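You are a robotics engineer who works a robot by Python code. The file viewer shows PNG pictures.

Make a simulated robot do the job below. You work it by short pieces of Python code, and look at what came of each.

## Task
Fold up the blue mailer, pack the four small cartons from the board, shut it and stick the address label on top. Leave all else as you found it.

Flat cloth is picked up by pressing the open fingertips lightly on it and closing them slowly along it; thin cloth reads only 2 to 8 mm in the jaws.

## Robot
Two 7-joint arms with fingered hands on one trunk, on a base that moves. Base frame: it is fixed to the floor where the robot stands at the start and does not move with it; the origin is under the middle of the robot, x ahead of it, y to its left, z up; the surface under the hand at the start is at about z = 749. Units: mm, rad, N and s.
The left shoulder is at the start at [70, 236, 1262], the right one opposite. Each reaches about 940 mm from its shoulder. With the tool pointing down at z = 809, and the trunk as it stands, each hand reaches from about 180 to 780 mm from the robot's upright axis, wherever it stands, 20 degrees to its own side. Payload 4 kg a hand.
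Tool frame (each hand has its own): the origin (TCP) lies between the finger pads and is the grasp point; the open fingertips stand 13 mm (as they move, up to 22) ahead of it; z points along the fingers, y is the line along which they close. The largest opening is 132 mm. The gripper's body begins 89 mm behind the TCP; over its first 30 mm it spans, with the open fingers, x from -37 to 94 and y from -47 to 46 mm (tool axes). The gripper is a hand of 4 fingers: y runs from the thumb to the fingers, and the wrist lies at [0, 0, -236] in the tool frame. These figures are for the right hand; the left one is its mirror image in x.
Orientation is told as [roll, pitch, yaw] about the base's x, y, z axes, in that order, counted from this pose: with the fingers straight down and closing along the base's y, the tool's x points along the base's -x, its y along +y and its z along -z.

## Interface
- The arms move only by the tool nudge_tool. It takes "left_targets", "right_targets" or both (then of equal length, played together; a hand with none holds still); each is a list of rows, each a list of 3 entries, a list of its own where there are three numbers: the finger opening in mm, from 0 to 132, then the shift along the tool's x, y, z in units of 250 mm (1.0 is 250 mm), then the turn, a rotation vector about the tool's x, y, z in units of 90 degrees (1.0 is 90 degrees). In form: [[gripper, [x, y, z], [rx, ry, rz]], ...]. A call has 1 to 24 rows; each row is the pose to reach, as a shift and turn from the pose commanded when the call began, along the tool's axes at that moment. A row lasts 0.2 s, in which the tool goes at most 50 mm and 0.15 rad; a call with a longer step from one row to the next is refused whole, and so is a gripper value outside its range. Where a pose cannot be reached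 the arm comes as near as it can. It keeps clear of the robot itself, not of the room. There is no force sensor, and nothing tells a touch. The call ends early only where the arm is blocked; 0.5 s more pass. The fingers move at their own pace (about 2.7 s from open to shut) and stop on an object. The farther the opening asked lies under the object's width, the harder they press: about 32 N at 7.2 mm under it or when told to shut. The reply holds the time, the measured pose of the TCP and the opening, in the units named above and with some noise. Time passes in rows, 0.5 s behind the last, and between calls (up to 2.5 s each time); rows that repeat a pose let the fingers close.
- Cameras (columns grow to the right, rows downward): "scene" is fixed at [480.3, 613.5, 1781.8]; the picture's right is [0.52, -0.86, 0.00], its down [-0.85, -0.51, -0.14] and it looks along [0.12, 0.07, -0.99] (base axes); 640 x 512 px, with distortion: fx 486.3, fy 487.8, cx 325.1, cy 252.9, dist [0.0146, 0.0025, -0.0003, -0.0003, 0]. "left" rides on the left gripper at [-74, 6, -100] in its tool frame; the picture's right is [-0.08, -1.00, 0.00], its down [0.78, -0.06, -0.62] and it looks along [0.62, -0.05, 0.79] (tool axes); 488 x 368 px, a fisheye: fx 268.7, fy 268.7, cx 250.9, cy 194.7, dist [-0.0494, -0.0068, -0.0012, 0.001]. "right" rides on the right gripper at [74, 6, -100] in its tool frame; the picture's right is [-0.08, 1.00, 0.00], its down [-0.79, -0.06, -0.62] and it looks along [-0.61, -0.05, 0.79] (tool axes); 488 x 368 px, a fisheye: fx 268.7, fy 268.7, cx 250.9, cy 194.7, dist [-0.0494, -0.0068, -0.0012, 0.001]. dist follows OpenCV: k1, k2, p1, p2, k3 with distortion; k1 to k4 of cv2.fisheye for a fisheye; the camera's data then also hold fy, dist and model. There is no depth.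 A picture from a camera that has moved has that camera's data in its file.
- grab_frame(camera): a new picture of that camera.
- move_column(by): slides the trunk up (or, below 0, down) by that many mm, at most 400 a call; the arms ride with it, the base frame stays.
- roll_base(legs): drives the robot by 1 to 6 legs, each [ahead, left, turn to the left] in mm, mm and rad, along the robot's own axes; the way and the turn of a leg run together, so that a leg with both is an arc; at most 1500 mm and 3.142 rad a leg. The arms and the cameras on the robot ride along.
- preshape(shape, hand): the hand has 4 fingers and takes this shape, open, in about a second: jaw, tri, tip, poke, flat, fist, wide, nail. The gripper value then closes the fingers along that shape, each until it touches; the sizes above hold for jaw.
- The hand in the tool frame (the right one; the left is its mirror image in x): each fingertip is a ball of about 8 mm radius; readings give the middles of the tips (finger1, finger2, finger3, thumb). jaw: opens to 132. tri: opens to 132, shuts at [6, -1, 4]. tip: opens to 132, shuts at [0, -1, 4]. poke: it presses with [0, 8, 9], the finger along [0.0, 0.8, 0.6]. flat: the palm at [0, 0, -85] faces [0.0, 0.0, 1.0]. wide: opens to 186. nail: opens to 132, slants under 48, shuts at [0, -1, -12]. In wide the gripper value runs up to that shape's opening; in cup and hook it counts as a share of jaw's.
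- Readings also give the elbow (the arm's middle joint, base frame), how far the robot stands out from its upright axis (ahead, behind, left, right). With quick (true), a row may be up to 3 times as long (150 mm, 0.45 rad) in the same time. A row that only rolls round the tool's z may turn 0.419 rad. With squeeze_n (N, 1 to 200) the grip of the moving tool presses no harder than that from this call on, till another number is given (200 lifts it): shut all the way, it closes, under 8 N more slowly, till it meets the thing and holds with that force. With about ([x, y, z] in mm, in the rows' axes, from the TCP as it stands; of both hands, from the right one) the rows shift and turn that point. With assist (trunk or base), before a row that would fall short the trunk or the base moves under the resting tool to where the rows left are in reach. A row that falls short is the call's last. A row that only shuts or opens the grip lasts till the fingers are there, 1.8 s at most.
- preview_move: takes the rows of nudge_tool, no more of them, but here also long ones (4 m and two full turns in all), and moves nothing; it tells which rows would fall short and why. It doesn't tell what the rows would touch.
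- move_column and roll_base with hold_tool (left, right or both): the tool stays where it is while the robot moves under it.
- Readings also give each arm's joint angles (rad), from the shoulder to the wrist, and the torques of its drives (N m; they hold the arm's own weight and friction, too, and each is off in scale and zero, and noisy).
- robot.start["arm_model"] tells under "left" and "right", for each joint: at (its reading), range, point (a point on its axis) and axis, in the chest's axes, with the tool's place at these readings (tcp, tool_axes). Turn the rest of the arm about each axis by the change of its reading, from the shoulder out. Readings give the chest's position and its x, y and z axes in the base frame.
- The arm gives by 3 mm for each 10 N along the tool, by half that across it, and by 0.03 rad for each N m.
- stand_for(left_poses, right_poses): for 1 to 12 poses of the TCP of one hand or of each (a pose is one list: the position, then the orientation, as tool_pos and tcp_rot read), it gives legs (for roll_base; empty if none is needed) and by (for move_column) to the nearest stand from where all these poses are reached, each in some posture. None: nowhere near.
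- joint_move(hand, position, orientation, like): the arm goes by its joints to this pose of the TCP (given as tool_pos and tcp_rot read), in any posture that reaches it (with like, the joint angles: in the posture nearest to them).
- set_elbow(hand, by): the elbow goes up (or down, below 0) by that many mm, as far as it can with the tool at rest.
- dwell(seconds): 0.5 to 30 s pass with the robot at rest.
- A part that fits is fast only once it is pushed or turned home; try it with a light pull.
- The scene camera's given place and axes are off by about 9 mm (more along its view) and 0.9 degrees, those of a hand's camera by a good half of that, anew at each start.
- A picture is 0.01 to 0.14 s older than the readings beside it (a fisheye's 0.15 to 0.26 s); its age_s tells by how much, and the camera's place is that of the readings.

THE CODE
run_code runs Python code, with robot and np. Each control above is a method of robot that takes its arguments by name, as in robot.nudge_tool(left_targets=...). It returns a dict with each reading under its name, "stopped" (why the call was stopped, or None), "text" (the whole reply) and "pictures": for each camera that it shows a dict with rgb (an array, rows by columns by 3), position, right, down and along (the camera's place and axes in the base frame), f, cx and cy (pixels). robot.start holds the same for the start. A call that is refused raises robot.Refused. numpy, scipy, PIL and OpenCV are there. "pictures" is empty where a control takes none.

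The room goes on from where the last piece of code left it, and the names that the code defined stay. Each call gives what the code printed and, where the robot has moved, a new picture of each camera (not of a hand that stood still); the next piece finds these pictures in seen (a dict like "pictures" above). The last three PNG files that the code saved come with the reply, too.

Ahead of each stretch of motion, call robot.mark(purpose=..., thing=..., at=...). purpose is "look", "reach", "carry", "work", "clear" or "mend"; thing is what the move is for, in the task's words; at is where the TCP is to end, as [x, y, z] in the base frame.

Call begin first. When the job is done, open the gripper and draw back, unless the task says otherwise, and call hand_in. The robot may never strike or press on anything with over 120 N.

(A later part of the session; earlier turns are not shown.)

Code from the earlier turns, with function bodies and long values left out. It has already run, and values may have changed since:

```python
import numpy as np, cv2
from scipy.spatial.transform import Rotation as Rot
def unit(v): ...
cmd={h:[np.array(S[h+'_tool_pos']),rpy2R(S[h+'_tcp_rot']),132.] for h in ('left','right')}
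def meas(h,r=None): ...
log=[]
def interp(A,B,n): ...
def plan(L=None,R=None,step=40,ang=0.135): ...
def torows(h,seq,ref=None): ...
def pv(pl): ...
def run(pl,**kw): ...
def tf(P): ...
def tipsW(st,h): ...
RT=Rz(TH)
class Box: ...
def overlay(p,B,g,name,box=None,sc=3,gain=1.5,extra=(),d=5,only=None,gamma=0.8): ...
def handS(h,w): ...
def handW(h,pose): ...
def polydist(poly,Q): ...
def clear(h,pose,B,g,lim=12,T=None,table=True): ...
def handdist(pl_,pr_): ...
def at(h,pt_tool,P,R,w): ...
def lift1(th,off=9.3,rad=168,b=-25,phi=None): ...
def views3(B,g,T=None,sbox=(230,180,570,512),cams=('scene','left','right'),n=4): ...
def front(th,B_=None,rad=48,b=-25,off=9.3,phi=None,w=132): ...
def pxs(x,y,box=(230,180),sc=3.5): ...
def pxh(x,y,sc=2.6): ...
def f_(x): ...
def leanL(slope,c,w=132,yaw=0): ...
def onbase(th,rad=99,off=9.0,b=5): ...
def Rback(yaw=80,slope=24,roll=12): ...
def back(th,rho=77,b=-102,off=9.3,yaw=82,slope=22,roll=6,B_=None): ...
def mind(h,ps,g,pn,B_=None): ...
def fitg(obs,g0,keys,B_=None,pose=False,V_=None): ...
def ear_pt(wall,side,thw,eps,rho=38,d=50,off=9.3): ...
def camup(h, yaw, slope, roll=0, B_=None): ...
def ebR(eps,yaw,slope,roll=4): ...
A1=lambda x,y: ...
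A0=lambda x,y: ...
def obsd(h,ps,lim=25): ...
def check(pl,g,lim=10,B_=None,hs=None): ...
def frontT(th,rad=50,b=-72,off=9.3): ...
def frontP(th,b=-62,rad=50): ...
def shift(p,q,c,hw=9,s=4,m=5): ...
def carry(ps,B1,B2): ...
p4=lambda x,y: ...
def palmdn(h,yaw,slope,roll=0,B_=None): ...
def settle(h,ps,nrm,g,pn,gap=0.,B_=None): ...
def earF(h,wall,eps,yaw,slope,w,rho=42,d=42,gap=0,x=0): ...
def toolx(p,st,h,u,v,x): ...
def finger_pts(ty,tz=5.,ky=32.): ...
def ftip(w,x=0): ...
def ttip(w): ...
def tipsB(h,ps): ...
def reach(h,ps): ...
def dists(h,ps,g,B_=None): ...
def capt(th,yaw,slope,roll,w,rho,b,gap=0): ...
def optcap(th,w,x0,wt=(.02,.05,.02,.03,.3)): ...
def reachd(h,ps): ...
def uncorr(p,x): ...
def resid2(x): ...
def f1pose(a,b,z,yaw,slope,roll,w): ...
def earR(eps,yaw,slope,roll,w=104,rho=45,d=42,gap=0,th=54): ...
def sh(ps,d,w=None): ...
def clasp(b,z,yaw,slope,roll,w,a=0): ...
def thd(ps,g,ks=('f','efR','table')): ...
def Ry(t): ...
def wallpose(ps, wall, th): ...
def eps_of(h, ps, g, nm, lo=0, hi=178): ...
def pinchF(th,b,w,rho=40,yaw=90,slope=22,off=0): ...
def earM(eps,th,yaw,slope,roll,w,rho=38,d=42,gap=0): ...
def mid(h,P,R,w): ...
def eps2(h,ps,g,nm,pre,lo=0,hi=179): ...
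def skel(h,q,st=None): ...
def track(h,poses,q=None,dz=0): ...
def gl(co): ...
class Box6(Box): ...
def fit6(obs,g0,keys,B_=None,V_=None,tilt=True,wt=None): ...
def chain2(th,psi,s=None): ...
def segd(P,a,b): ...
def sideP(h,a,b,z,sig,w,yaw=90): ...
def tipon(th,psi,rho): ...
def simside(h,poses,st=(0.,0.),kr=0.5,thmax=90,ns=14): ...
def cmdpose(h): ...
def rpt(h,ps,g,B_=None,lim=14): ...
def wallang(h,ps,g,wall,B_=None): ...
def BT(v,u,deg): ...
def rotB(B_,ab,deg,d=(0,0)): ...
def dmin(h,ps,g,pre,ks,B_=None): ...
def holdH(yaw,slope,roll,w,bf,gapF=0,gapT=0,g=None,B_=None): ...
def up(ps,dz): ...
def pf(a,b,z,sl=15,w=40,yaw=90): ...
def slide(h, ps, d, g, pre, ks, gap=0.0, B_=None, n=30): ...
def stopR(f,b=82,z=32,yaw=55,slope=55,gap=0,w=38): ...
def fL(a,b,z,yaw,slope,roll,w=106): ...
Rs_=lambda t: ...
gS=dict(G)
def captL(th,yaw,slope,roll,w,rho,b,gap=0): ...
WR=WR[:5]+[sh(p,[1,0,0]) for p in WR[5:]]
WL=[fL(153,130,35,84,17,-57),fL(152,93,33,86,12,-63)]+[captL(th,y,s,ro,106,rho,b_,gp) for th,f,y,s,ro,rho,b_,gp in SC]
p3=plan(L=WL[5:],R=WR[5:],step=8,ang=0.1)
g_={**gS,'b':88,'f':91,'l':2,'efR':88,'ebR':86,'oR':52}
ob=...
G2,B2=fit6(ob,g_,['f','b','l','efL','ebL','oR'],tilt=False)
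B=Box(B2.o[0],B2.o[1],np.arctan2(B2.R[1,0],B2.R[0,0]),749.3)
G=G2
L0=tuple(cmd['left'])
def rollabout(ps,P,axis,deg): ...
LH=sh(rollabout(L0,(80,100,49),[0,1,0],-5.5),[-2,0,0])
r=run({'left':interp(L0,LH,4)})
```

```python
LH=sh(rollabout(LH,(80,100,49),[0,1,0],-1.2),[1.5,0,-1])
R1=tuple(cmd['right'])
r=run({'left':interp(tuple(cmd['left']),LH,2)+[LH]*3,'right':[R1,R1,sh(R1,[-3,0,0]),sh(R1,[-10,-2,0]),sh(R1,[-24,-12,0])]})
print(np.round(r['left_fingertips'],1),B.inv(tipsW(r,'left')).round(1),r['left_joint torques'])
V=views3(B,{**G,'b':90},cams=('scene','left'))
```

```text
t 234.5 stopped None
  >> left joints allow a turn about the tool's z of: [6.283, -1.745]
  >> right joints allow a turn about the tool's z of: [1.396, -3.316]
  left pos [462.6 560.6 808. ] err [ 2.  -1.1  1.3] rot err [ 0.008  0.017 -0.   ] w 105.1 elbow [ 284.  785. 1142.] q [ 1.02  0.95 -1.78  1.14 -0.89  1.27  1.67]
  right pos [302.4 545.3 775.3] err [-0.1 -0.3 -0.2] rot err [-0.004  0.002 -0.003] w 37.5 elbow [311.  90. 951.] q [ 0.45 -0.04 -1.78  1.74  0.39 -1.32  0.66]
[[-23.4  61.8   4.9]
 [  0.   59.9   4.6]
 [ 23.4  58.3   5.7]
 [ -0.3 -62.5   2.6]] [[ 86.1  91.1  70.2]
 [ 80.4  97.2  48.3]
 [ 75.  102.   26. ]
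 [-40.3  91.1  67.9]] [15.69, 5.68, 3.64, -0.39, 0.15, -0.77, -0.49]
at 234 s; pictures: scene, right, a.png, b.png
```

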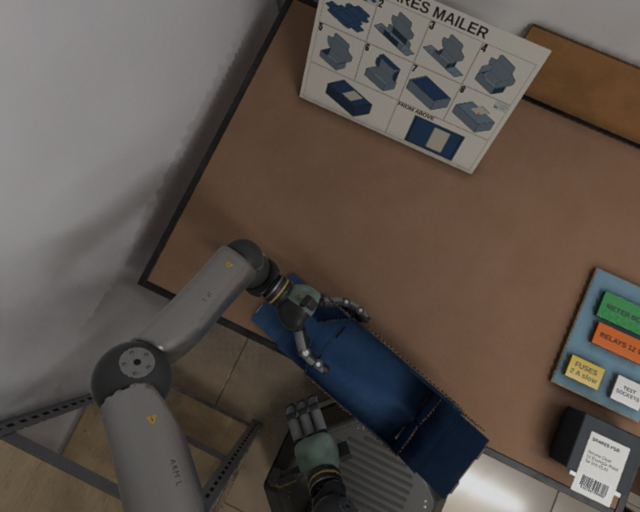

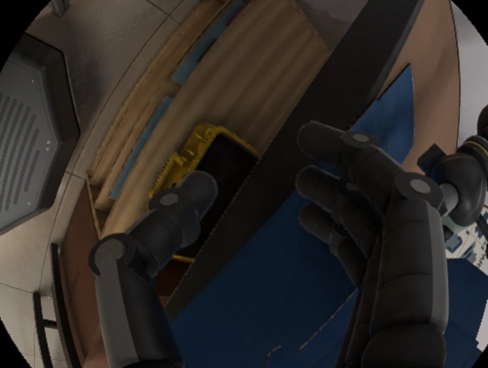

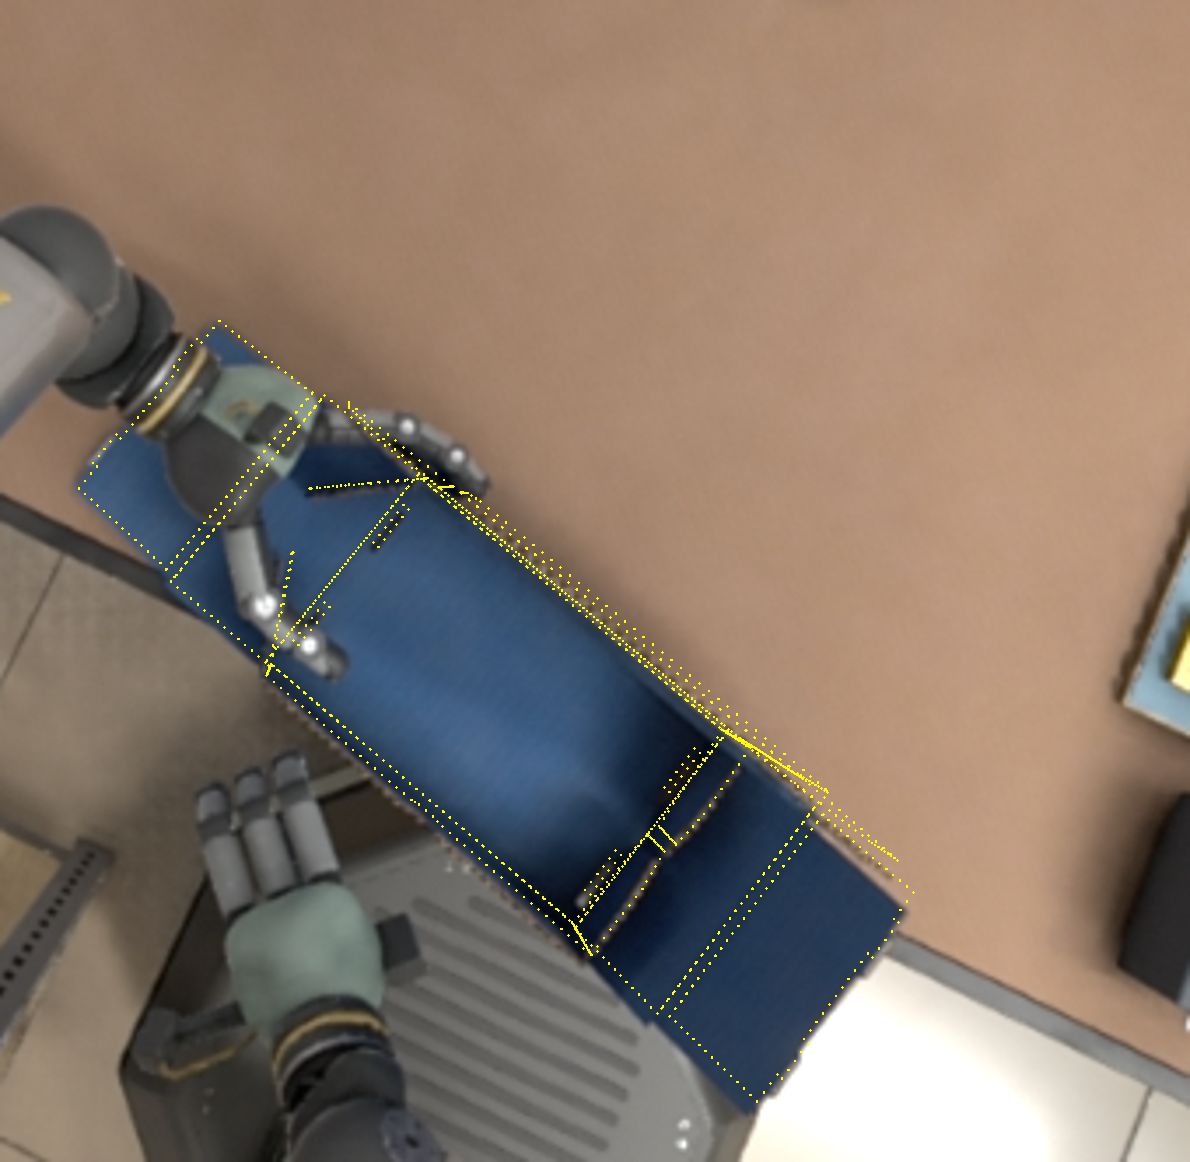

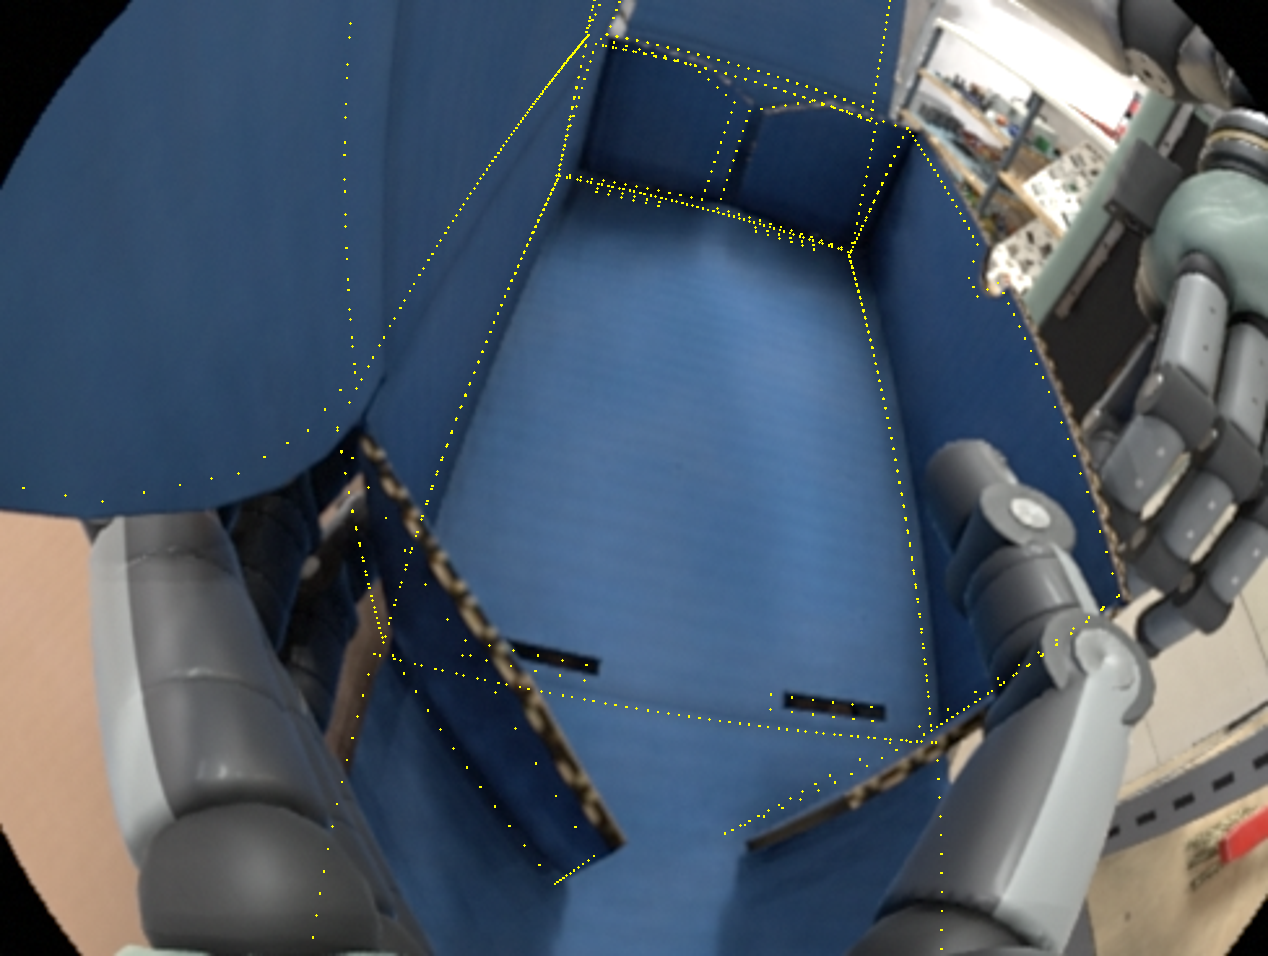

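```python
ob=[('left','slot0L',None,pxh(546,656)),('left','slot1L',None,pxh(835,706)),('left','efL',1,pxh(750,847)),('left','ebL',2,pxh(623,842)),('left','ebL',1,pxh(565,883)),('left','b',2,pxh(363,428)),('left','f',7,pxh(916,131)),('left','f',2,pxh(1127,598)),('left','b',3,pxh(604,37)),
    ('scene','iL',11,pxs(75,484)),('scene','iL',2,pxs(219,321)),('scene','iR',2,pxs(908,908)),('scene','iR',11,pxs(745,1113)),('scene','slot0L',None,pxs(386,531)),('scene','oR',3,pxs(649,1023)),('scene','f',7,pxs(582,962)),
    ('left','efR',2,pxh(766,111)),('left','ebR',2,pxh(750,100))]
G2,B2=fit6(ob,{**G,'b':90},['f','b','efL','ebL','oR','iR','efR','ebR'],tilt=False)
print((RT.T@B2.o).round(1),np.degrees(np.arctan2(*(RT.T@B2.R)[[1,0],0])).round(2))
Bprev=B; B=Box(B2.o[0],B2.o[1],np.arctan2(B2.R[1,0],B2.R[0,0]),749.3); G=G2
print(rpt('left',(*meas('left'),106),G))
for cam,nm in zip(('scene','left'),('a.png','b.png')): overlay(V[cam],B,G,nm,box=(230,180,570,512) if cam=='scene' else None,sc=3.5 if cam=='scene' else 2.6,gain=1.6)
```

```text
{'b': 90.2, 'f': 91.5, 'efR': 80.5, 'ebR': 79.4, 'efL': 57.9, 'ebL': 45.3, 'l': 0.1, 'oR': 49.7, 'sR': 2, 'iR': 5.0} shift [-5.1 -0.6  0. ] rot [ 0.    0.   -0.85] 
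res [-2.5  1.1 -0.   1.4 -1.9  1.1 -0.7  2.4  2.6 -1.5  0.2 -1.7  1.4  0.9
  0.   0.4  0.6  0.   1.4  3.   0.6  1.8 -0.9 -0.6  0.8  0.6  1.7  0.3
 -0.5  0.7  0.9  0.8 -0.6 -0.3 -0.9  0.5]
[462.  427.5 749.3] -14.89
th/efL:-3 f3/b:0 f3/ebL:0 f1/wL:5 f1/l:8
at 234 s; pictures: a.png, b.png
```

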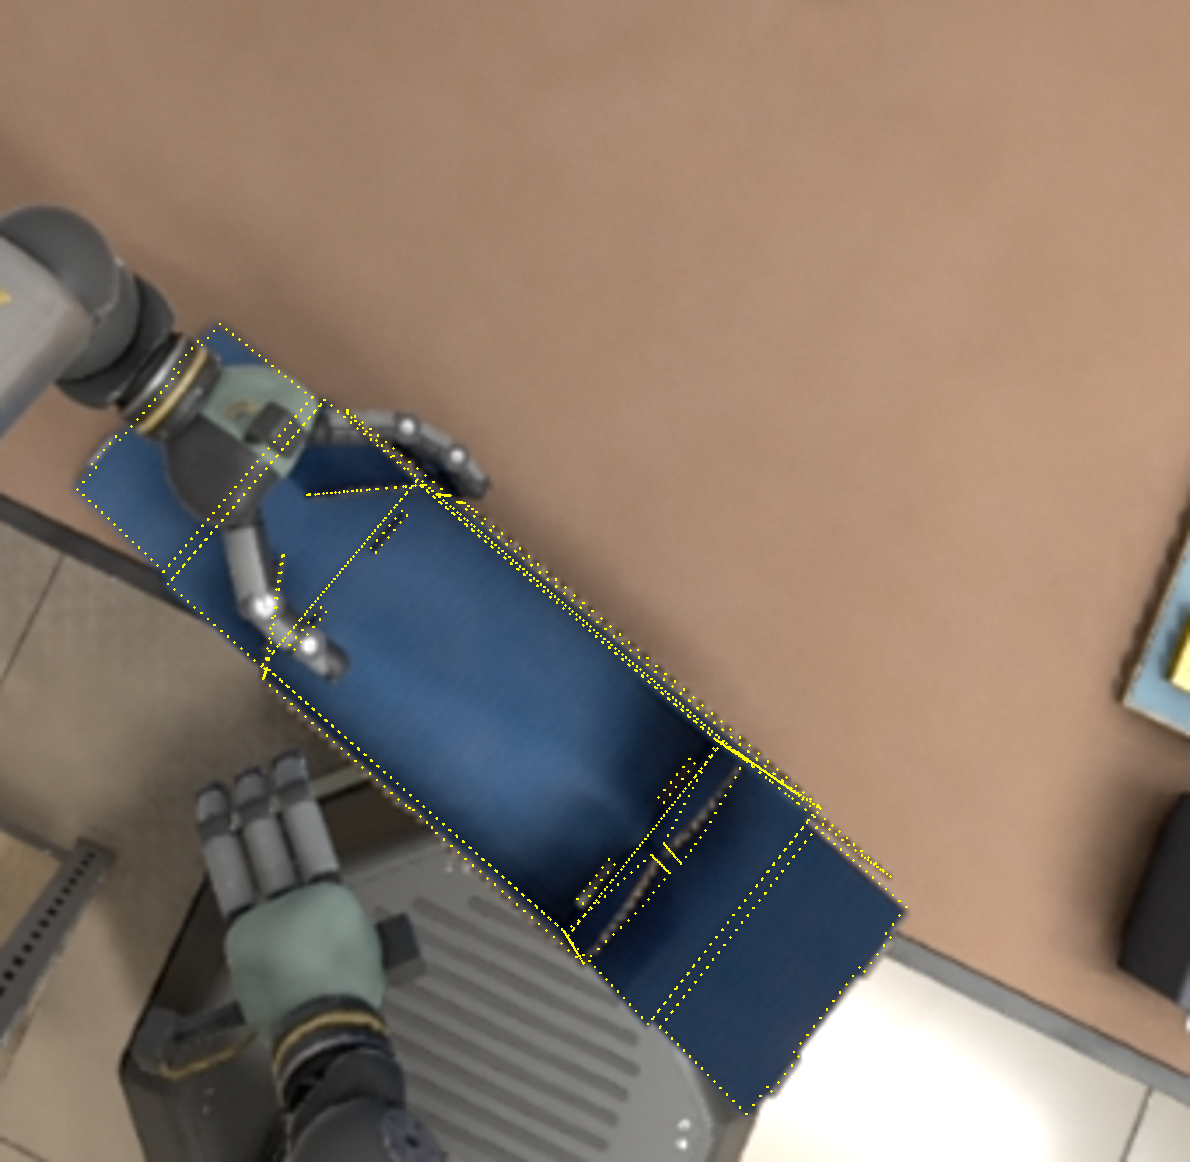

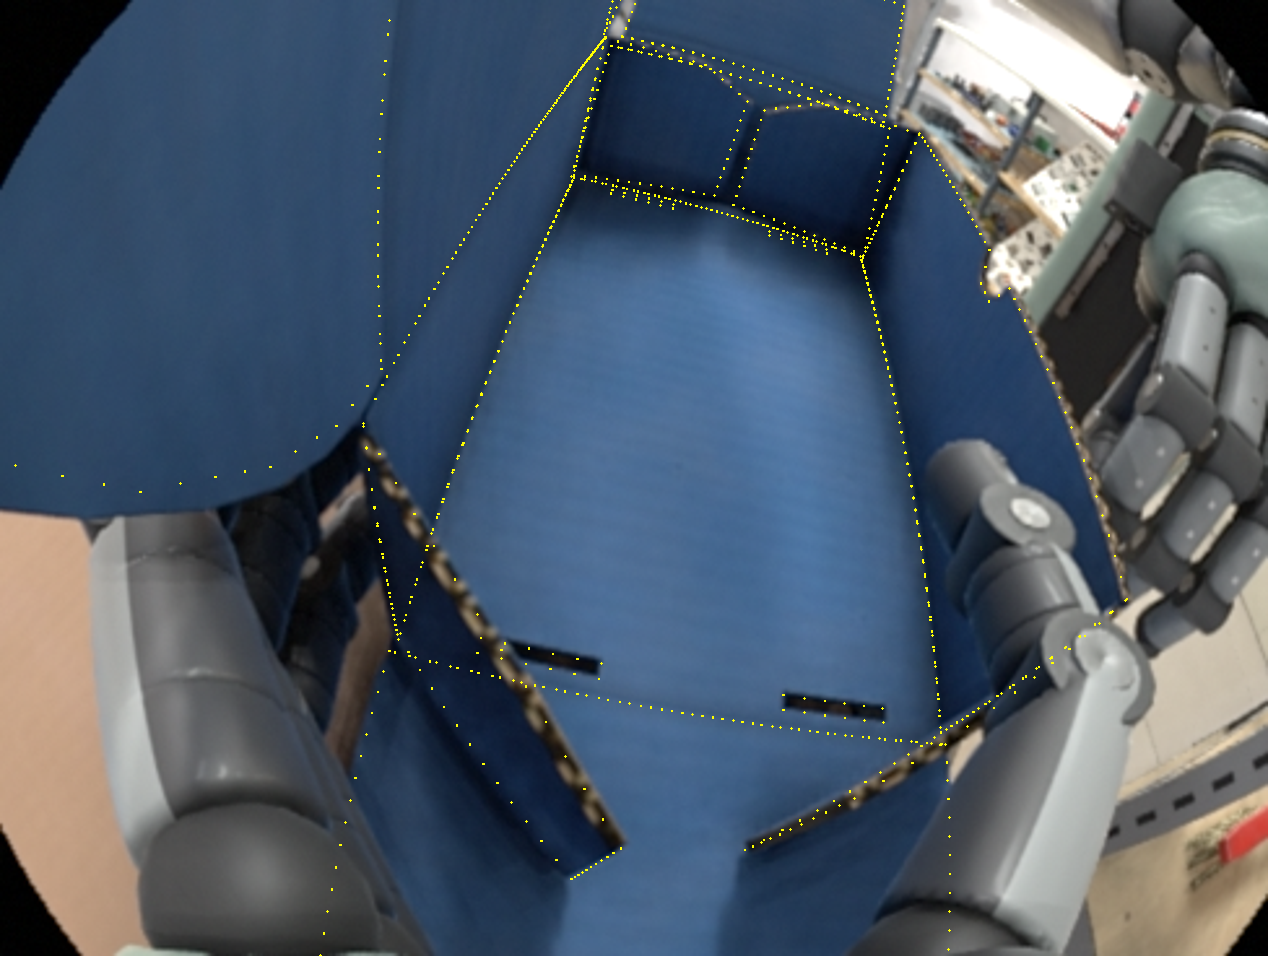

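```python
import inspect
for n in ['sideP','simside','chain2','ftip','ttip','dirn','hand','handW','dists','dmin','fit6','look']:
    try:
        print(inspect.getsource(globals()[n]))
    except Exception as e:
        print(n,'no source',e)
G.update(efR=87,ebR=87)
views3(B,G)
```

```text
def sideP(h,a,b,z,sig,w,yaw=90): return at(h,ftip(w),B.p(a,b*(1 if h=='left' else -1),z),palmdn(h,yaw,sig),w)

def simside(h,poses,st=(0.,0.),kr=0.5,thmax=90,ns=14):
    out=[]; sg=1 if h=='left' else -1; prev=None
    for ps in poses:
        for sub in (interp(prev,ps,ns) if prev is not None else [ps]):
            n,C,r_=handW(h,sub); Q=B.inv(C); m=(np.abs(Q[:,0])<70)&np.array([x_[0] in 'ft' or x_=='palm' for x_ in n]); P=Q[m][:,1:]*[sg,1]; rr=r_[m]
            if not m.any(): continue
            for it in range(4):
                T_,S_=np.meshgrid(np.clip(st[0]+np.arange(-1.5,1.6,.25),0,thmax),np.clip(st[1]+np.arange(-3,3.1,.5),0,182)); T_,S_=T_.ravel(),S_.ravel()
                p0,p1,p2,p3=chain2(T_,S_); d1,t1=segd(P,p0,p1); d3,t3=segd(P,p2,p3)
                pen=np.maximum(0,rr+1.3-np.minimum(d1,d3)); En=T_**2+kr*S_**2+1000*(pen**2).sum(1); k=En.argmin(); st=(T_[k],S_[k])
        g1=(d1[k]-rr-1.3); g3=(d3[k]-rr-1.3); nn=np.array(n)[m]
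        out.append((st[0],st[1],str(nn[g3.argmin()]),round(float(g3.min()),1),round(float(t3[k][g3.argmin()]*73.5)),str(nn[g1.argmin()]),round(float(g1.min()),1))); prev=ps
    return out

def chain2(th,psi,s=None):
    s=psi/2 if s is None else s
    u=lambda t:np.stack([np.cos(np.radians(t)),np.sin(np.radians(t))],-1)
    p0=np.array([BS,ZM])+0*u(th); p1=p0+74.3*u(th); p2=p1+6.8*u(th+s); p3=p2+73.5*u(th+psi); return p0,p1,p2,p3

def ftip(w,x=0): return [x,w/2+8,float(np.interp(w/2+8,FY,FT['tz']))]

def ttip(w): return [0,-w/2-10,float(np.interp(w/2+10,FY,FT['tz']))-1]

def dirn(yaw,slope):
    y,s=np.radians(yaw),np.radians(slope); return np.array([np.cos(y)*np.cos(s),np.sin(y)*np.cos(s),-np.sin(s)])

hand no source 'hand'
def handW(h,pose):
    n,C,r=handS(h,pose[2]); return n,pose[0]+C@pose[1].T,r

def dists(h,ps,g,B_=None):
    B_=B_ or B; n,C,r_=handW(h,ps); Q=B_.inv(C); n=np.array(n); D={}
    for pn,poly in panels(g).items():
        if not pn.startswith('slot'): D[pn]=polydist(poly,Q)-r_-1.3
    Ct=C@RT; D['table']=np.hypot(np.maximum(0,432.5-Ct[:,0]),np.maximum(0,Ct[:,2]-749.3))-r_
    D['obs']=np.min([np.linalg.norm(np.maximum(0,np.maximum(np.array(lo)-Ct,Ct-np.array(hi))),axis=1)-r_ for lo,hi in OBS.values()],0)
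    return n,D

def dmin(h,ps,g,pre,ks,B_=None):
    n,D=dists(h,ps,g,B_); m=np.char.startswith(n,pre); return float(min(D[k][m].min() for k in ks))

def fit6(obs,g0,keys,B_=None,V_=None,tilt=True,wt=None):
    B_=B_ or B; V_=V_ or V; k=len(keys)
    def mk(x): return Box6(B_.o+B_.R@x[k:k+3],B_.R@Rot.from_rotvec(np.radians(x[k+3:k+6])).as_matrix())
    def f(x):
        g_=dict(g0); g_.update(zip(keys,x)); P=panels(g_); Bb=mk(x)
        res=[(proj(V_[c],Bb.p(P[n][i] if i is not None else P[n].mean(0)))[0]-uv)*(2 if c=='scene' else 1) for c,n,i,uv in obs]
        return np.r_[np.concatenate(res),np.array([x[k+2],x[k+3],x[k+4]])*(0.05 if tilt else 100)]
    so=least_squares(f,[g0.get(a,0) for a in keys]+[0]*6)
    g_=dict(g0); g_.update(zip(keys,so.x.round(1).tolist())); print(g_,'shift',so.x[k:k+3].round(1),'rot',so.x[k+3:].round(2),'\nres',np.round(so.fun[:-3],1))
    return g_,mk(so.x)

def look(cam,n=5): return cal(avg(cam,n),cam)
at 234 s; pictures: a.png, b.png, c.png
```

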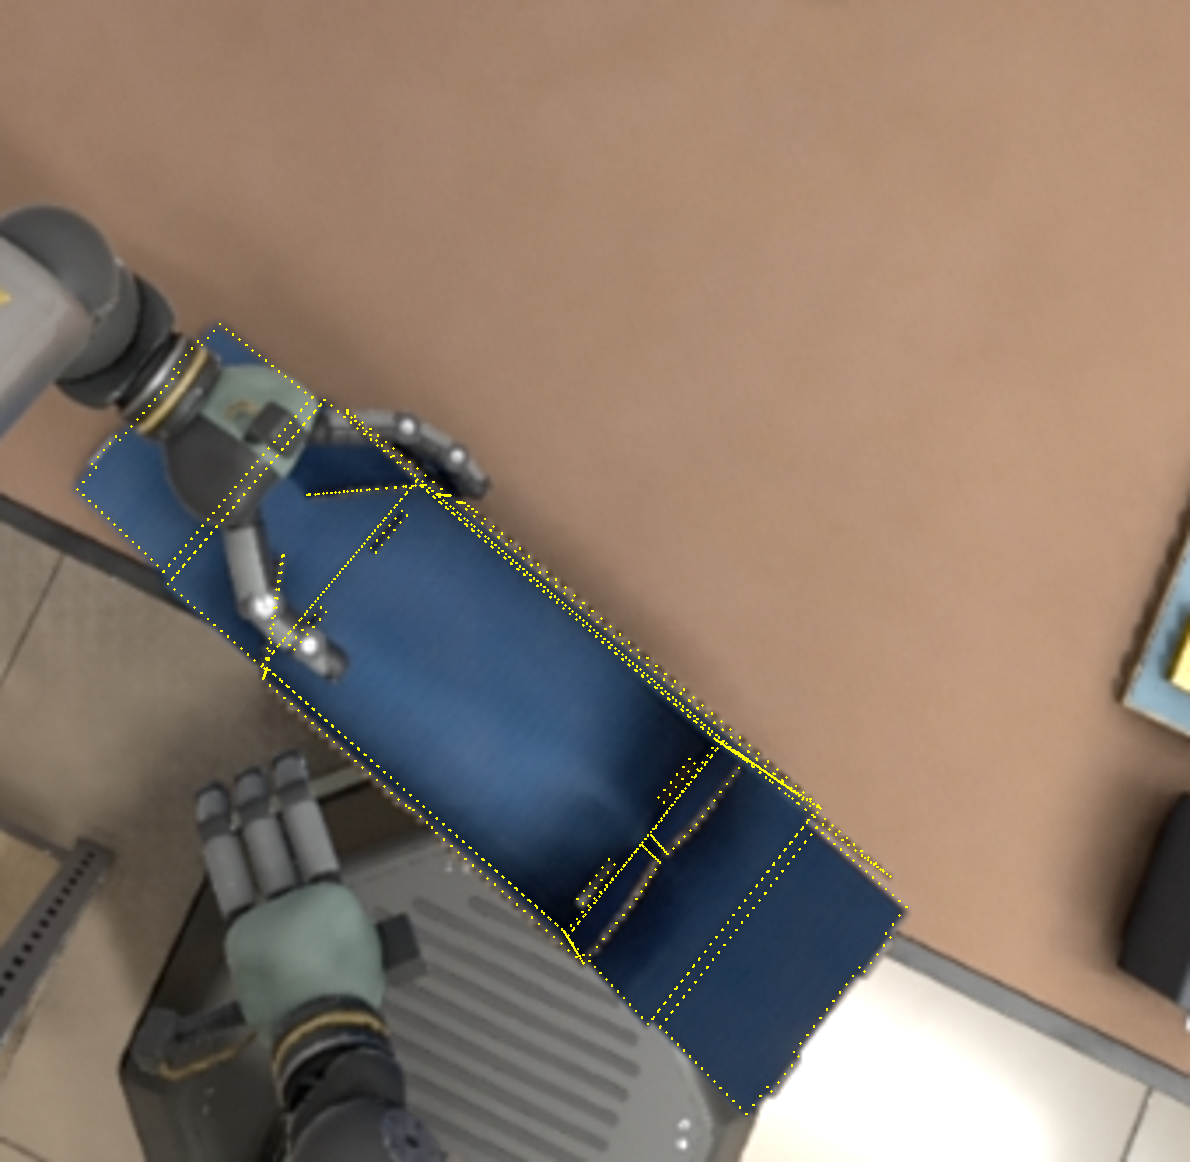

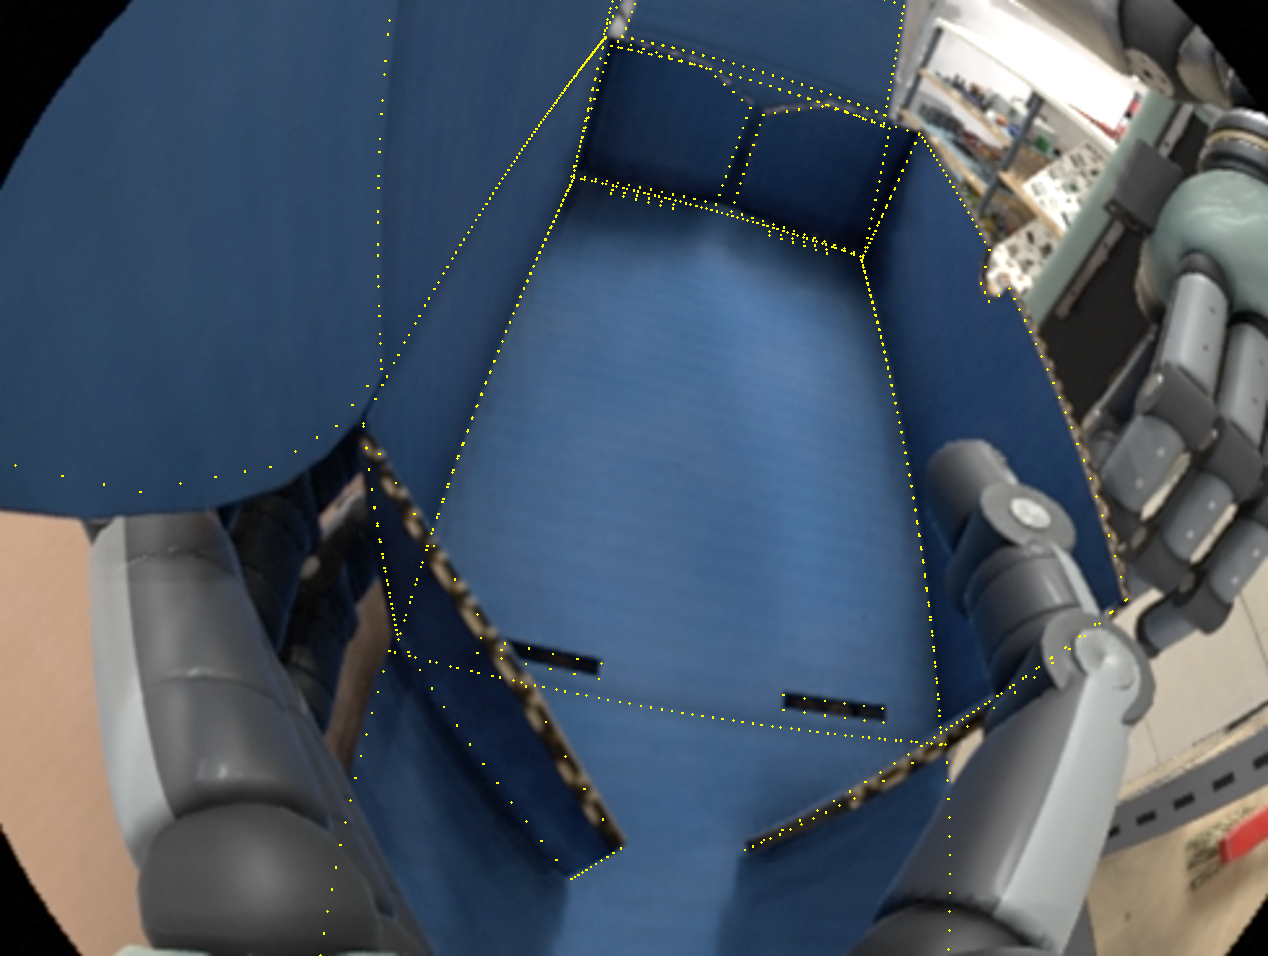

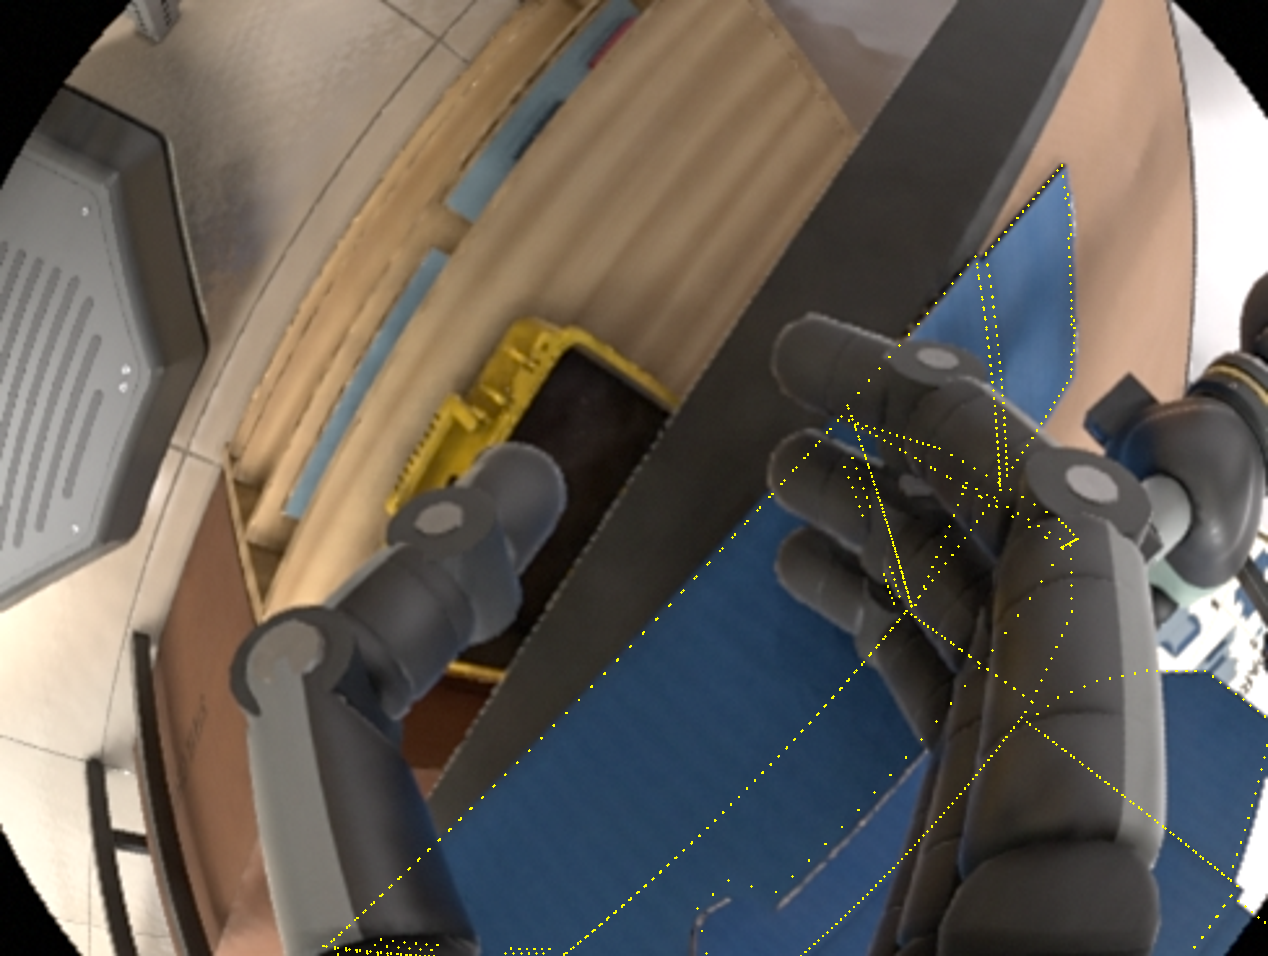

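```python
def simside2(h,poses,st=(50.,7.),rest=(50.,7.),kr=0.5,thmax=90.5,ns=10):
    out=[]; sg=1 if h=='left' else -1; prev=None
    for ps in poses:
        for sub in (interp(prev,ps,ns) if prev is not None else [ps]):
            n,C,r_=handW(h,sub); Q=B.inv(C); m=(np.abs(Q[:,0])<70)&np.array([x_[0] in 'ft' or x_=='palm' for x_ in n]); P=Q[m][:,1:]*[sg,1]; rr=r_[m]
            if not m.any(): continue
            for it in range(4):
                T_,S_=np.meshgrid(np.clip(st[0]+np.arange(-1.5,1.6,.25),0,thmax),np.clip(st[1]+np.arange(-3,3.1,.5),0,182)); T_,S_=T_.ravel(),S_.ravel()
                p0,p1,p2,p3=chain2(T_,S_); d1,t1=segd(P,p0,p1); d3,t3=segd(P,p2,p3)
                pen=np.maximum(0,rr+1.3-np.minimum(d1,d3)); En=(T_-rest[0])**2+kr*(S_-rest[1])**2+1000*(pen**2).sum(1); k=En.argmin(); st=(T_[k],S_[k])
        if not m.any(): out.append(None); prev=ps; continue
        g1=(d1[k]-rr-1.3); g3=(d3[k]-rr-1.3); nn=np.array(n)[m]
        out.append((float(st[0]),float(st[1]),str(nn[g3.argmin()]),round(float(g3.min()),1),round(float(t3[k][g3.argmin()]*73.5)),str(nn[g1.argmin()]),round(float(g1.min()),1))); prev=ps
    return out
print(tipsB('right',cmd['right']))
T1=[(-30,232,88,36,50,84),(-24,200,104,33,46,86),(-16,165,115,31,42,88),(-8,132,117,32,38,90),(-4,106,108,38,36,90),(-4,88,96,50,36,90),(-4,80,83,62,36,90),(-4,76,62,74,36,90),(-4,75.5,42,84,36,90),(-4,75.5,27,90,36,90)]
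PS=[sideP('right',*t) for t in T1]
for t,o,ps in zip(T1,simside2('right',PS),PS): print(t,o,'reach',np.round(reach('right',ps)),obsd('right',ps))
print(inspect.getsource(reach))
```

```text
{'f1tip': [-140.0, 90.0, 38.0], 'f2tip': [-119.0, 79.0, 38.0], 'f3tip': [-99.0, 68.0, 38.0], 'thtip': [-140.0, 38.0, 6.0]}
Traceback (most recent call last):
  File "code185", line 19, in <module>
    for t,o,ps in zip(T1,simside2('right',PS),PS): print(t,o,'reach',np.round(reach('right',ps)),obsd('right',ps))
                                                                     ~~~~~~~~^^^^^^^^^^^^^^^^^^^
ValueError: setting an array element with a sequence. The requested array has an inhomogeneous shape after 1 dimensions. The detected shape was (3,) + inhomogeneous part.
at 234 s; pictures: none, as the robot has not moved
```

```python
for t,o,ps in zip(T1,simside2('right',PS),PS): print(t,o,'reach',reach('right',ps),obsd('right',ps))
```

```text
(-30, 232, 88, 36, 50, 84) (50.0, 7.0, 'f1', 23.0, 74, 'f1tip', 61.0) reach (292, 0.0, array([ 0.88,  1.16, -2.18,  2.33,  0.29, -0.26,  0.55])) 
(-24, 200, 104, 33, 46, 86) (52.75, 10.0, 'f1', 0.1, 72, 'f1tip', 46.7) reach (294, 0.0002, array([ 0.8 ,  1.12, -2.01,  2.32,  0.2 , -0.26,  0.58])) 
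(-16, 165, 115, 31, 42, 88) (65.75, 18.0, 'f1tip', 0.0, 41, 'thtip', 39.0) reach (300, 0.0001, array([ 0.69,  1.05, -1.78,  2.3 ,  0.06, -0.28,  0.63])) 
(-8, 132, 117, 32, 38, 90) (78.0, 29.0, 'f1tip', 0.0, 35, 'thtip', 19.8) reach (306, 0.0, array([ 0.55,  0.96, -1.5 ,  2.26, -0.16, -0.33,  0.68])) 
(-4, 106, 108, 38, 36, 90) (90.25, 39.5, 'f2tip', -0.0, 26, 'thtip', 12.8) reach (303, 0.0003, array([ 0.42,  0.81, -1.24,  2.24, -0.45, -0.5 ,  0.76])) 
(-4, 88, 96, 50, 36, 90) (90.5, 77.0, 'f2tip', -0.0, 28, 'thtip', 3.0) reach (300, 0.0, array([ 0.13,  0.39, -0.69,  2.18, -1.24, -0.84,  0.92])) 
(-4, 80, 83, 62, 36, 90) (89.25, 101.5, 'f2tip', 0.0, 33, 'thtip', -0.1) reach (320, 0.0003, array([-0.44, -0.38, -0.34,  2.17, -0.44, -1.64, -0.75])) 
(-4, 76, 62, 74, 36, 90) (89.0, 128.0, 'f3tip', -0.1, 40, 'thtip', -0.1) reach (363, 0.0, array([-0.25, -0.25, -0.47,  2.05, -0.57, -1.79, -0.36])) 
(-4, 75.5, 42, 84, 36, 90) (87.0, 145.0, 'f3tip', 0.3, 53, 'thtip', -0.1) reach (408, 0.0001, array([-0.11, -0.17, -0.63,  1.93, -0.44, -1.89, -0.27])) 
(-4, 75.5, 27, 90, 36, 90) (85.5, 153.0, 'f2tip', 0.2, 65, 'thtip', -0.1) reach (440, 0.0001, array([-0.03, -0.16, -0.7 ,  1.84, -0.41, -1.94, -0.22]))
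at 234 s; pictures: none, as the robot has not moved
```

```python
print(B.inv(cmd['right'][0]).round())
def Bp(P,R,w): return (B.p(*P),R,w)
W=[Bp((-140,-40,30),palmdn('right',64,54),40),Bp((-135,-170,50),palmdn('right',70,50),44),sideP('right',-95,228,82,44,48,78),sideP('right',-40,228,92,40,48,84),sideP('right',-24,200,104,37,46,86),sideP('right',-16,165,115,35,42,88),sideP('right',-8,132,117,36,38,90),sideP('right',-4,108,110,40,36,90)]
pl=plan(R=W,step=[45,45,45,40,30,25,20,18])
check(pl,G,lim=14); pv(pl)
for o in simside2('right',W[2:]): print(o)
print([r_['range'] for r_ in robot.start['arm_model']['right']['joints']] if 'joints' in robot.start['arm_model']['right'] else robot.start['arm_model']['right'].keys())
```

```text
[-130.   57.   26.]
7 R: f3/iR:12 
11 R: f1/iR:1 f2/iR:2 f3/iR:5 f1tip/iR:6 
12 R: f3/iR:-10 f2/iR:-10 f1/iR:-10 f1tip/iR:-8 
13 R: f3tip/iR:5 f3/iR:6 f2tip/iR:6 f2/iR:7 
14 R: thtip/iR:14 
15 R: thtip/iR:-2 th/iR:1 thtip/sR:5 th/sR:10 
16 R: th/iR:-9 thtip/iR:-0 th/sR:1 thtip/sR:1 
17 R: th/iR:-9 th/sR:1 th/oR:6 thtip/sR:8 
18 R: th/iR:-10 palm/iR:-0 th/sR:3 th/oR:7 
19 rows; right hand would fall short: row 6, 7, 8, 9, 10, 11, 12, 13, 14, 15, 16, 17, 18, 19 (row 6: the arm would meet the robot's body; short by 16.0 mm and 0.017 rad; another posture of the arm reaches the last pose; with assist the robot looks for a place from which the rows are in reach)
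right fingertips at the last pose, as now bent (base frame): [[376.0, 367.0, 860.0], [399.0, 363.0, 860.0], [422.0, 360.0, 861.0], [393.0, 327.0, 818.0]]
None
(50.0, 7.0, 'f1', 15.7, 74, 'f1tip', 59.2)
(53.25, 10.5, 'f1', 0.3, 72, 'f1tip', 46.7)
(65.75, 18.0, 'f1tip', 0.0, 41, 'f1tip', 39.2)
(78.0, 29.0, 'f1tip', 0.0, 35, 'thtip', 22.8)
(90.5, 33.5, 'f1tip', 0.1, 27, 'thtip', 16.6)
dict_keys(['at', 'range', 'point', 'axis', 'slides', 'tcp', 'tool_axes'])
at 234 s; pictures: scene
```

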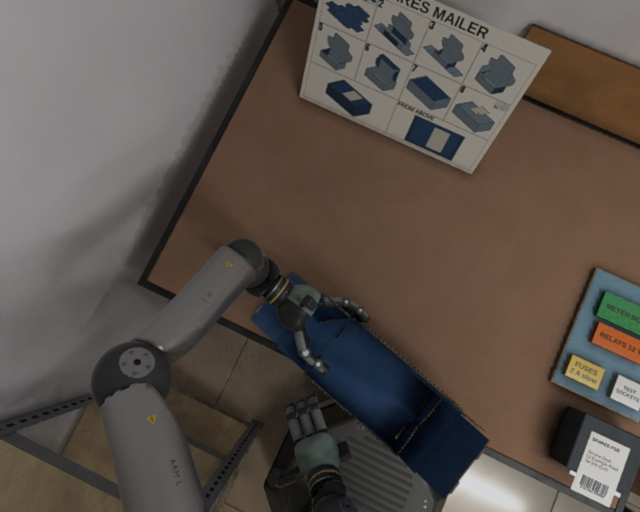

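```python
print(robot.start['arm_model']['right']['range'])
def tryp(W,step=40):
    pl=plan(R=W,step=step); n=len(pl['right']); idx=sorted(set(np.linspace(0,n-1,min(n,24)).round().astype(int)))
    t=robot.preview_move(right_targets=torows('right',[pl['right'][i] for i in idx]))['text']; return n,t.split('\n')[0][:230]
for yaw,sl in ((75,60),(85,60),(90,55),(90,66),(80,70),(100,55)):
    W=[Bp((-140,-40,30),palmdn('right',(62+yaw)/2,(54+sl)/2),40),Bp((-135,-170,50),palmdn('right',yaw,sl),44),sideP('right',-95,240,82,sl,48,yaw),sideP('right',-30,240,92,sl-4,48,88),sideP('right',-20,200,104,sl-10,46,90),sideP('right',-14,165,115,sl-14,42,90),sideP('right',-8,132,117,sl-16,38,90),sideP('right',-4,108,110,sl-16,36,90)]
    print(yaw,sl,tryp(W))
```

```text
[[-1.15192, 2.96706], [-0.40143, 2.56563], [-2.56563, 2.56563], [0.03491, 2.51327], [-1.46608, 1.46608], [-2.00713, 2.00713], [-3.00197, 3.00197]]
75 60 (17, 'right hand would fall short: row 9, 10, 11, 12, 13 (row 9: joint 3, 4 at its end (1 is at the shoulder); short by 5.0 mm and 0.0 rad; another posture of the arm reaches the last pose; with assist the robot looks for a place from w')
85 60 (17, 'right hand would fall short: row 10, 11 (row 10: joint 4, 5 at its end (1 is at the shoulder); short by 32.0 mm and 0.0 rad; another posture of the arm reaches the last pose; with assist the robot looks for a place from which the ')
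90 55 (17, 'right hand would fall short: row 10 (row 10: joint 4 at its end (1 is at the shoulder); short by 23.0 mm and 0.0 rad; another posture of the arm reaches the last pose; with assist the robot looks for a place from which the rows ar')
90 66 (17, "right hand would fall short: row 9, 10, 11, 12, 13, 14, 15, 16, 17 (row 9: the arm would meet the robot's body; short by 11.0 mm and 0.0 rad; another posture of the arm reaches the last pose; with assist the robot looks for a plac")
80 70 (17, 'right hand would fall short: row 9, 10, 11, 12, 13, 14, 15, 16, 17 (row 9: joint 4 at its end (1 is at the shoulder); short by 6.0 mm and 0.0 rad; another posture of the arm reaches the last pose; with assist the robot looks for a')
100 55 (17, 'every row is in reach')
at 234 s; pictures: scene
```

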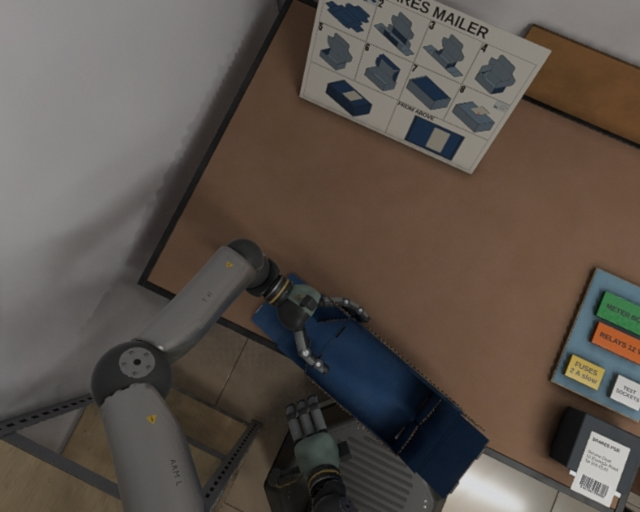

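```python
W=[Bp((-138,-45,32),palmdn('right',81,53),40),Bp((-132,-170,52),palmdn('right',97,49),44),sideP('right',-100,243,86,43,48,100),sideP('right',-30,234,92,37,48,96),sideP('right',-14,200,104,35,46,93),sideP('right',-9,165,115,34,42,92),sideP('right',-6,132,117,35,38,90),sideP('right',-4,108,110,40,36,90)]
WF=[sideP('right',*t) for t in T1[5:]]
print(tryp(W+WF))
pl=plan(R=W,step=[48,48,48,40,30,25,20,18]); print(len(pl['right']))
for i,ps in enumerate(pl['right']): print(i,B.inv(ps[0]).round(),rpt('right',ps,G,lim=22)[:100],obsd('right',ps))
for o in simside2('right',W[2:]+WF): print(o)
```

```text
(26, 'every row is in reach')
19
0 [-133.   23.   28.]  
1 [-135.  -11.   30.]  
2 [-138.  -45.   32.]  
3 [-136.  -87.   39.]  
4 [-134. -128.   45.]  
5 [-132. -170.   52.]  
6 [-120. -203.   57.] f3/iR:19 
7 [-108. -235.   61.] f3/iR:13 
8 [ -96. -268.   66.]  
9 [ -62. -263.   68.]  
10 [ -28. -257.   69.] f3/iR:22 
11 [ -20. -239.   75.] f3/iR:5 
12 [ -13. -222.   81.] f1/iR:-11 
13 [ -11. -204.   88.] f1tip/iR:5 
14 [  -8. -185.   94.] thtip/iR:14 thtip/sR:20 
15 [  -7. -168.   96.] thtip/iR:-2 thtip/sR:4 thtip/oR:10 
16 [  -6. -152.   98.] th/iR:-8 th/sR:-0 thtip/oR:4 
17 [  -5. -140.   96.] th/iR:-9 th/sR:1 th/oR:5 
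18 [  -4. -129.   93.] th/iR:-10 th/sR:3 th/oR:7 thtip/efR:18 thtip/ebR:19 
(50.0, 7.0, 'f3', 65.5, 74, 'f3', 134.4)
(50.0, 7.0, 'f3', 22.6, 74, 'f3tip', 64.5)
(53.0, 10.0, 'f3', 0.2, 73, 'f3tip', 47.0)
(65.75, 18.0, 'f3tip', 0.0, 41, 'f3tip', 39.2)
(78.0, 29.0, 'f2tip', 0.0, 35, 'thtip', 22.1)
(90.5, 33.5, 'f3tip', 0.1, 27, 'thtip', 16.6)
(90.5, 77.0, 'f1tip', -0.0, 28, 'thtip', 3.0)
(89.25, 101.5, 'f2tip', 0.0, 33, 'thtip', -0.1)
(89.0, 128.0, 'f3tip', -0.1, 40, 'thtip', -0.1)
(87.0, 145.0, 'f3tip', 0.3, 53, 'thtip', -0.1)
(85.5, 153.0, 'f2tip', 0.2, 65, 'thtip', -0.1)
at 234 s; pictures: scene
```

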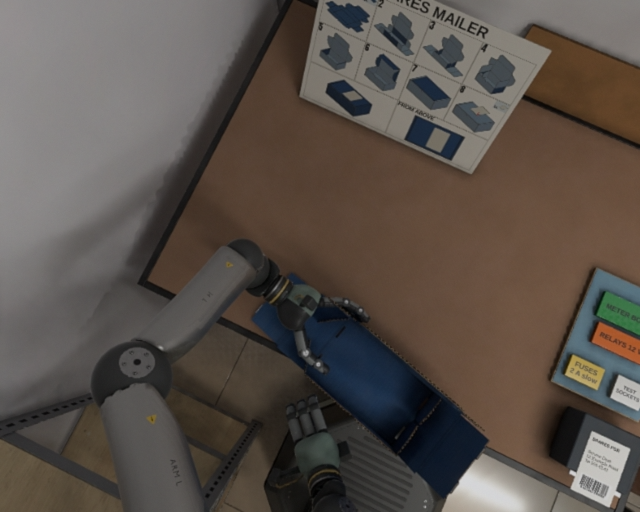

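```python
W[1]=Bp((-138,-172,52),palmdn('right',97,49),44); W[2]=sideP('right',-104,246,86,43,48,100)
pl=plan(R=W[:7],step=[48,48,48,40,30,20,15])
assert len(pl['right'])<=24
assert tryp(W[:7])[1].startswith('every')
robot.mark(purpose='work',thing='right side wall of the mailer',at=W[6][0].round().tolist())
run(pl)
g=dict(G,oR=78,sR=14,iR=15)
views3(B,g)
```

```text
t 239.2 stopped None
  >> right joints allow a turn about the tool's z of: [2.269, -3.84]
  left pos [462.4 559.6 808.5] err [ 1.8 -2.1  1.8] rot err [ 0.007  0.015 -0.002] w 105.9 elbow [ 283.  785. 1141.] q [ 1.01  0.95 -1.78  1.14 -0.89  1.27  1.67]
  right pos [388.5 319.5 846.2] err [-1.5  0.5 -0.9] rot err [0.001 0.004 0.003] w 37.8 elbow [ 308. -219. 1065.] q [ 0.46  0.94 -1.36  2.29 -0.29 -0.4   0.71]
at 239 s; pictures: scene, right, a.png, b.png, c.png
```

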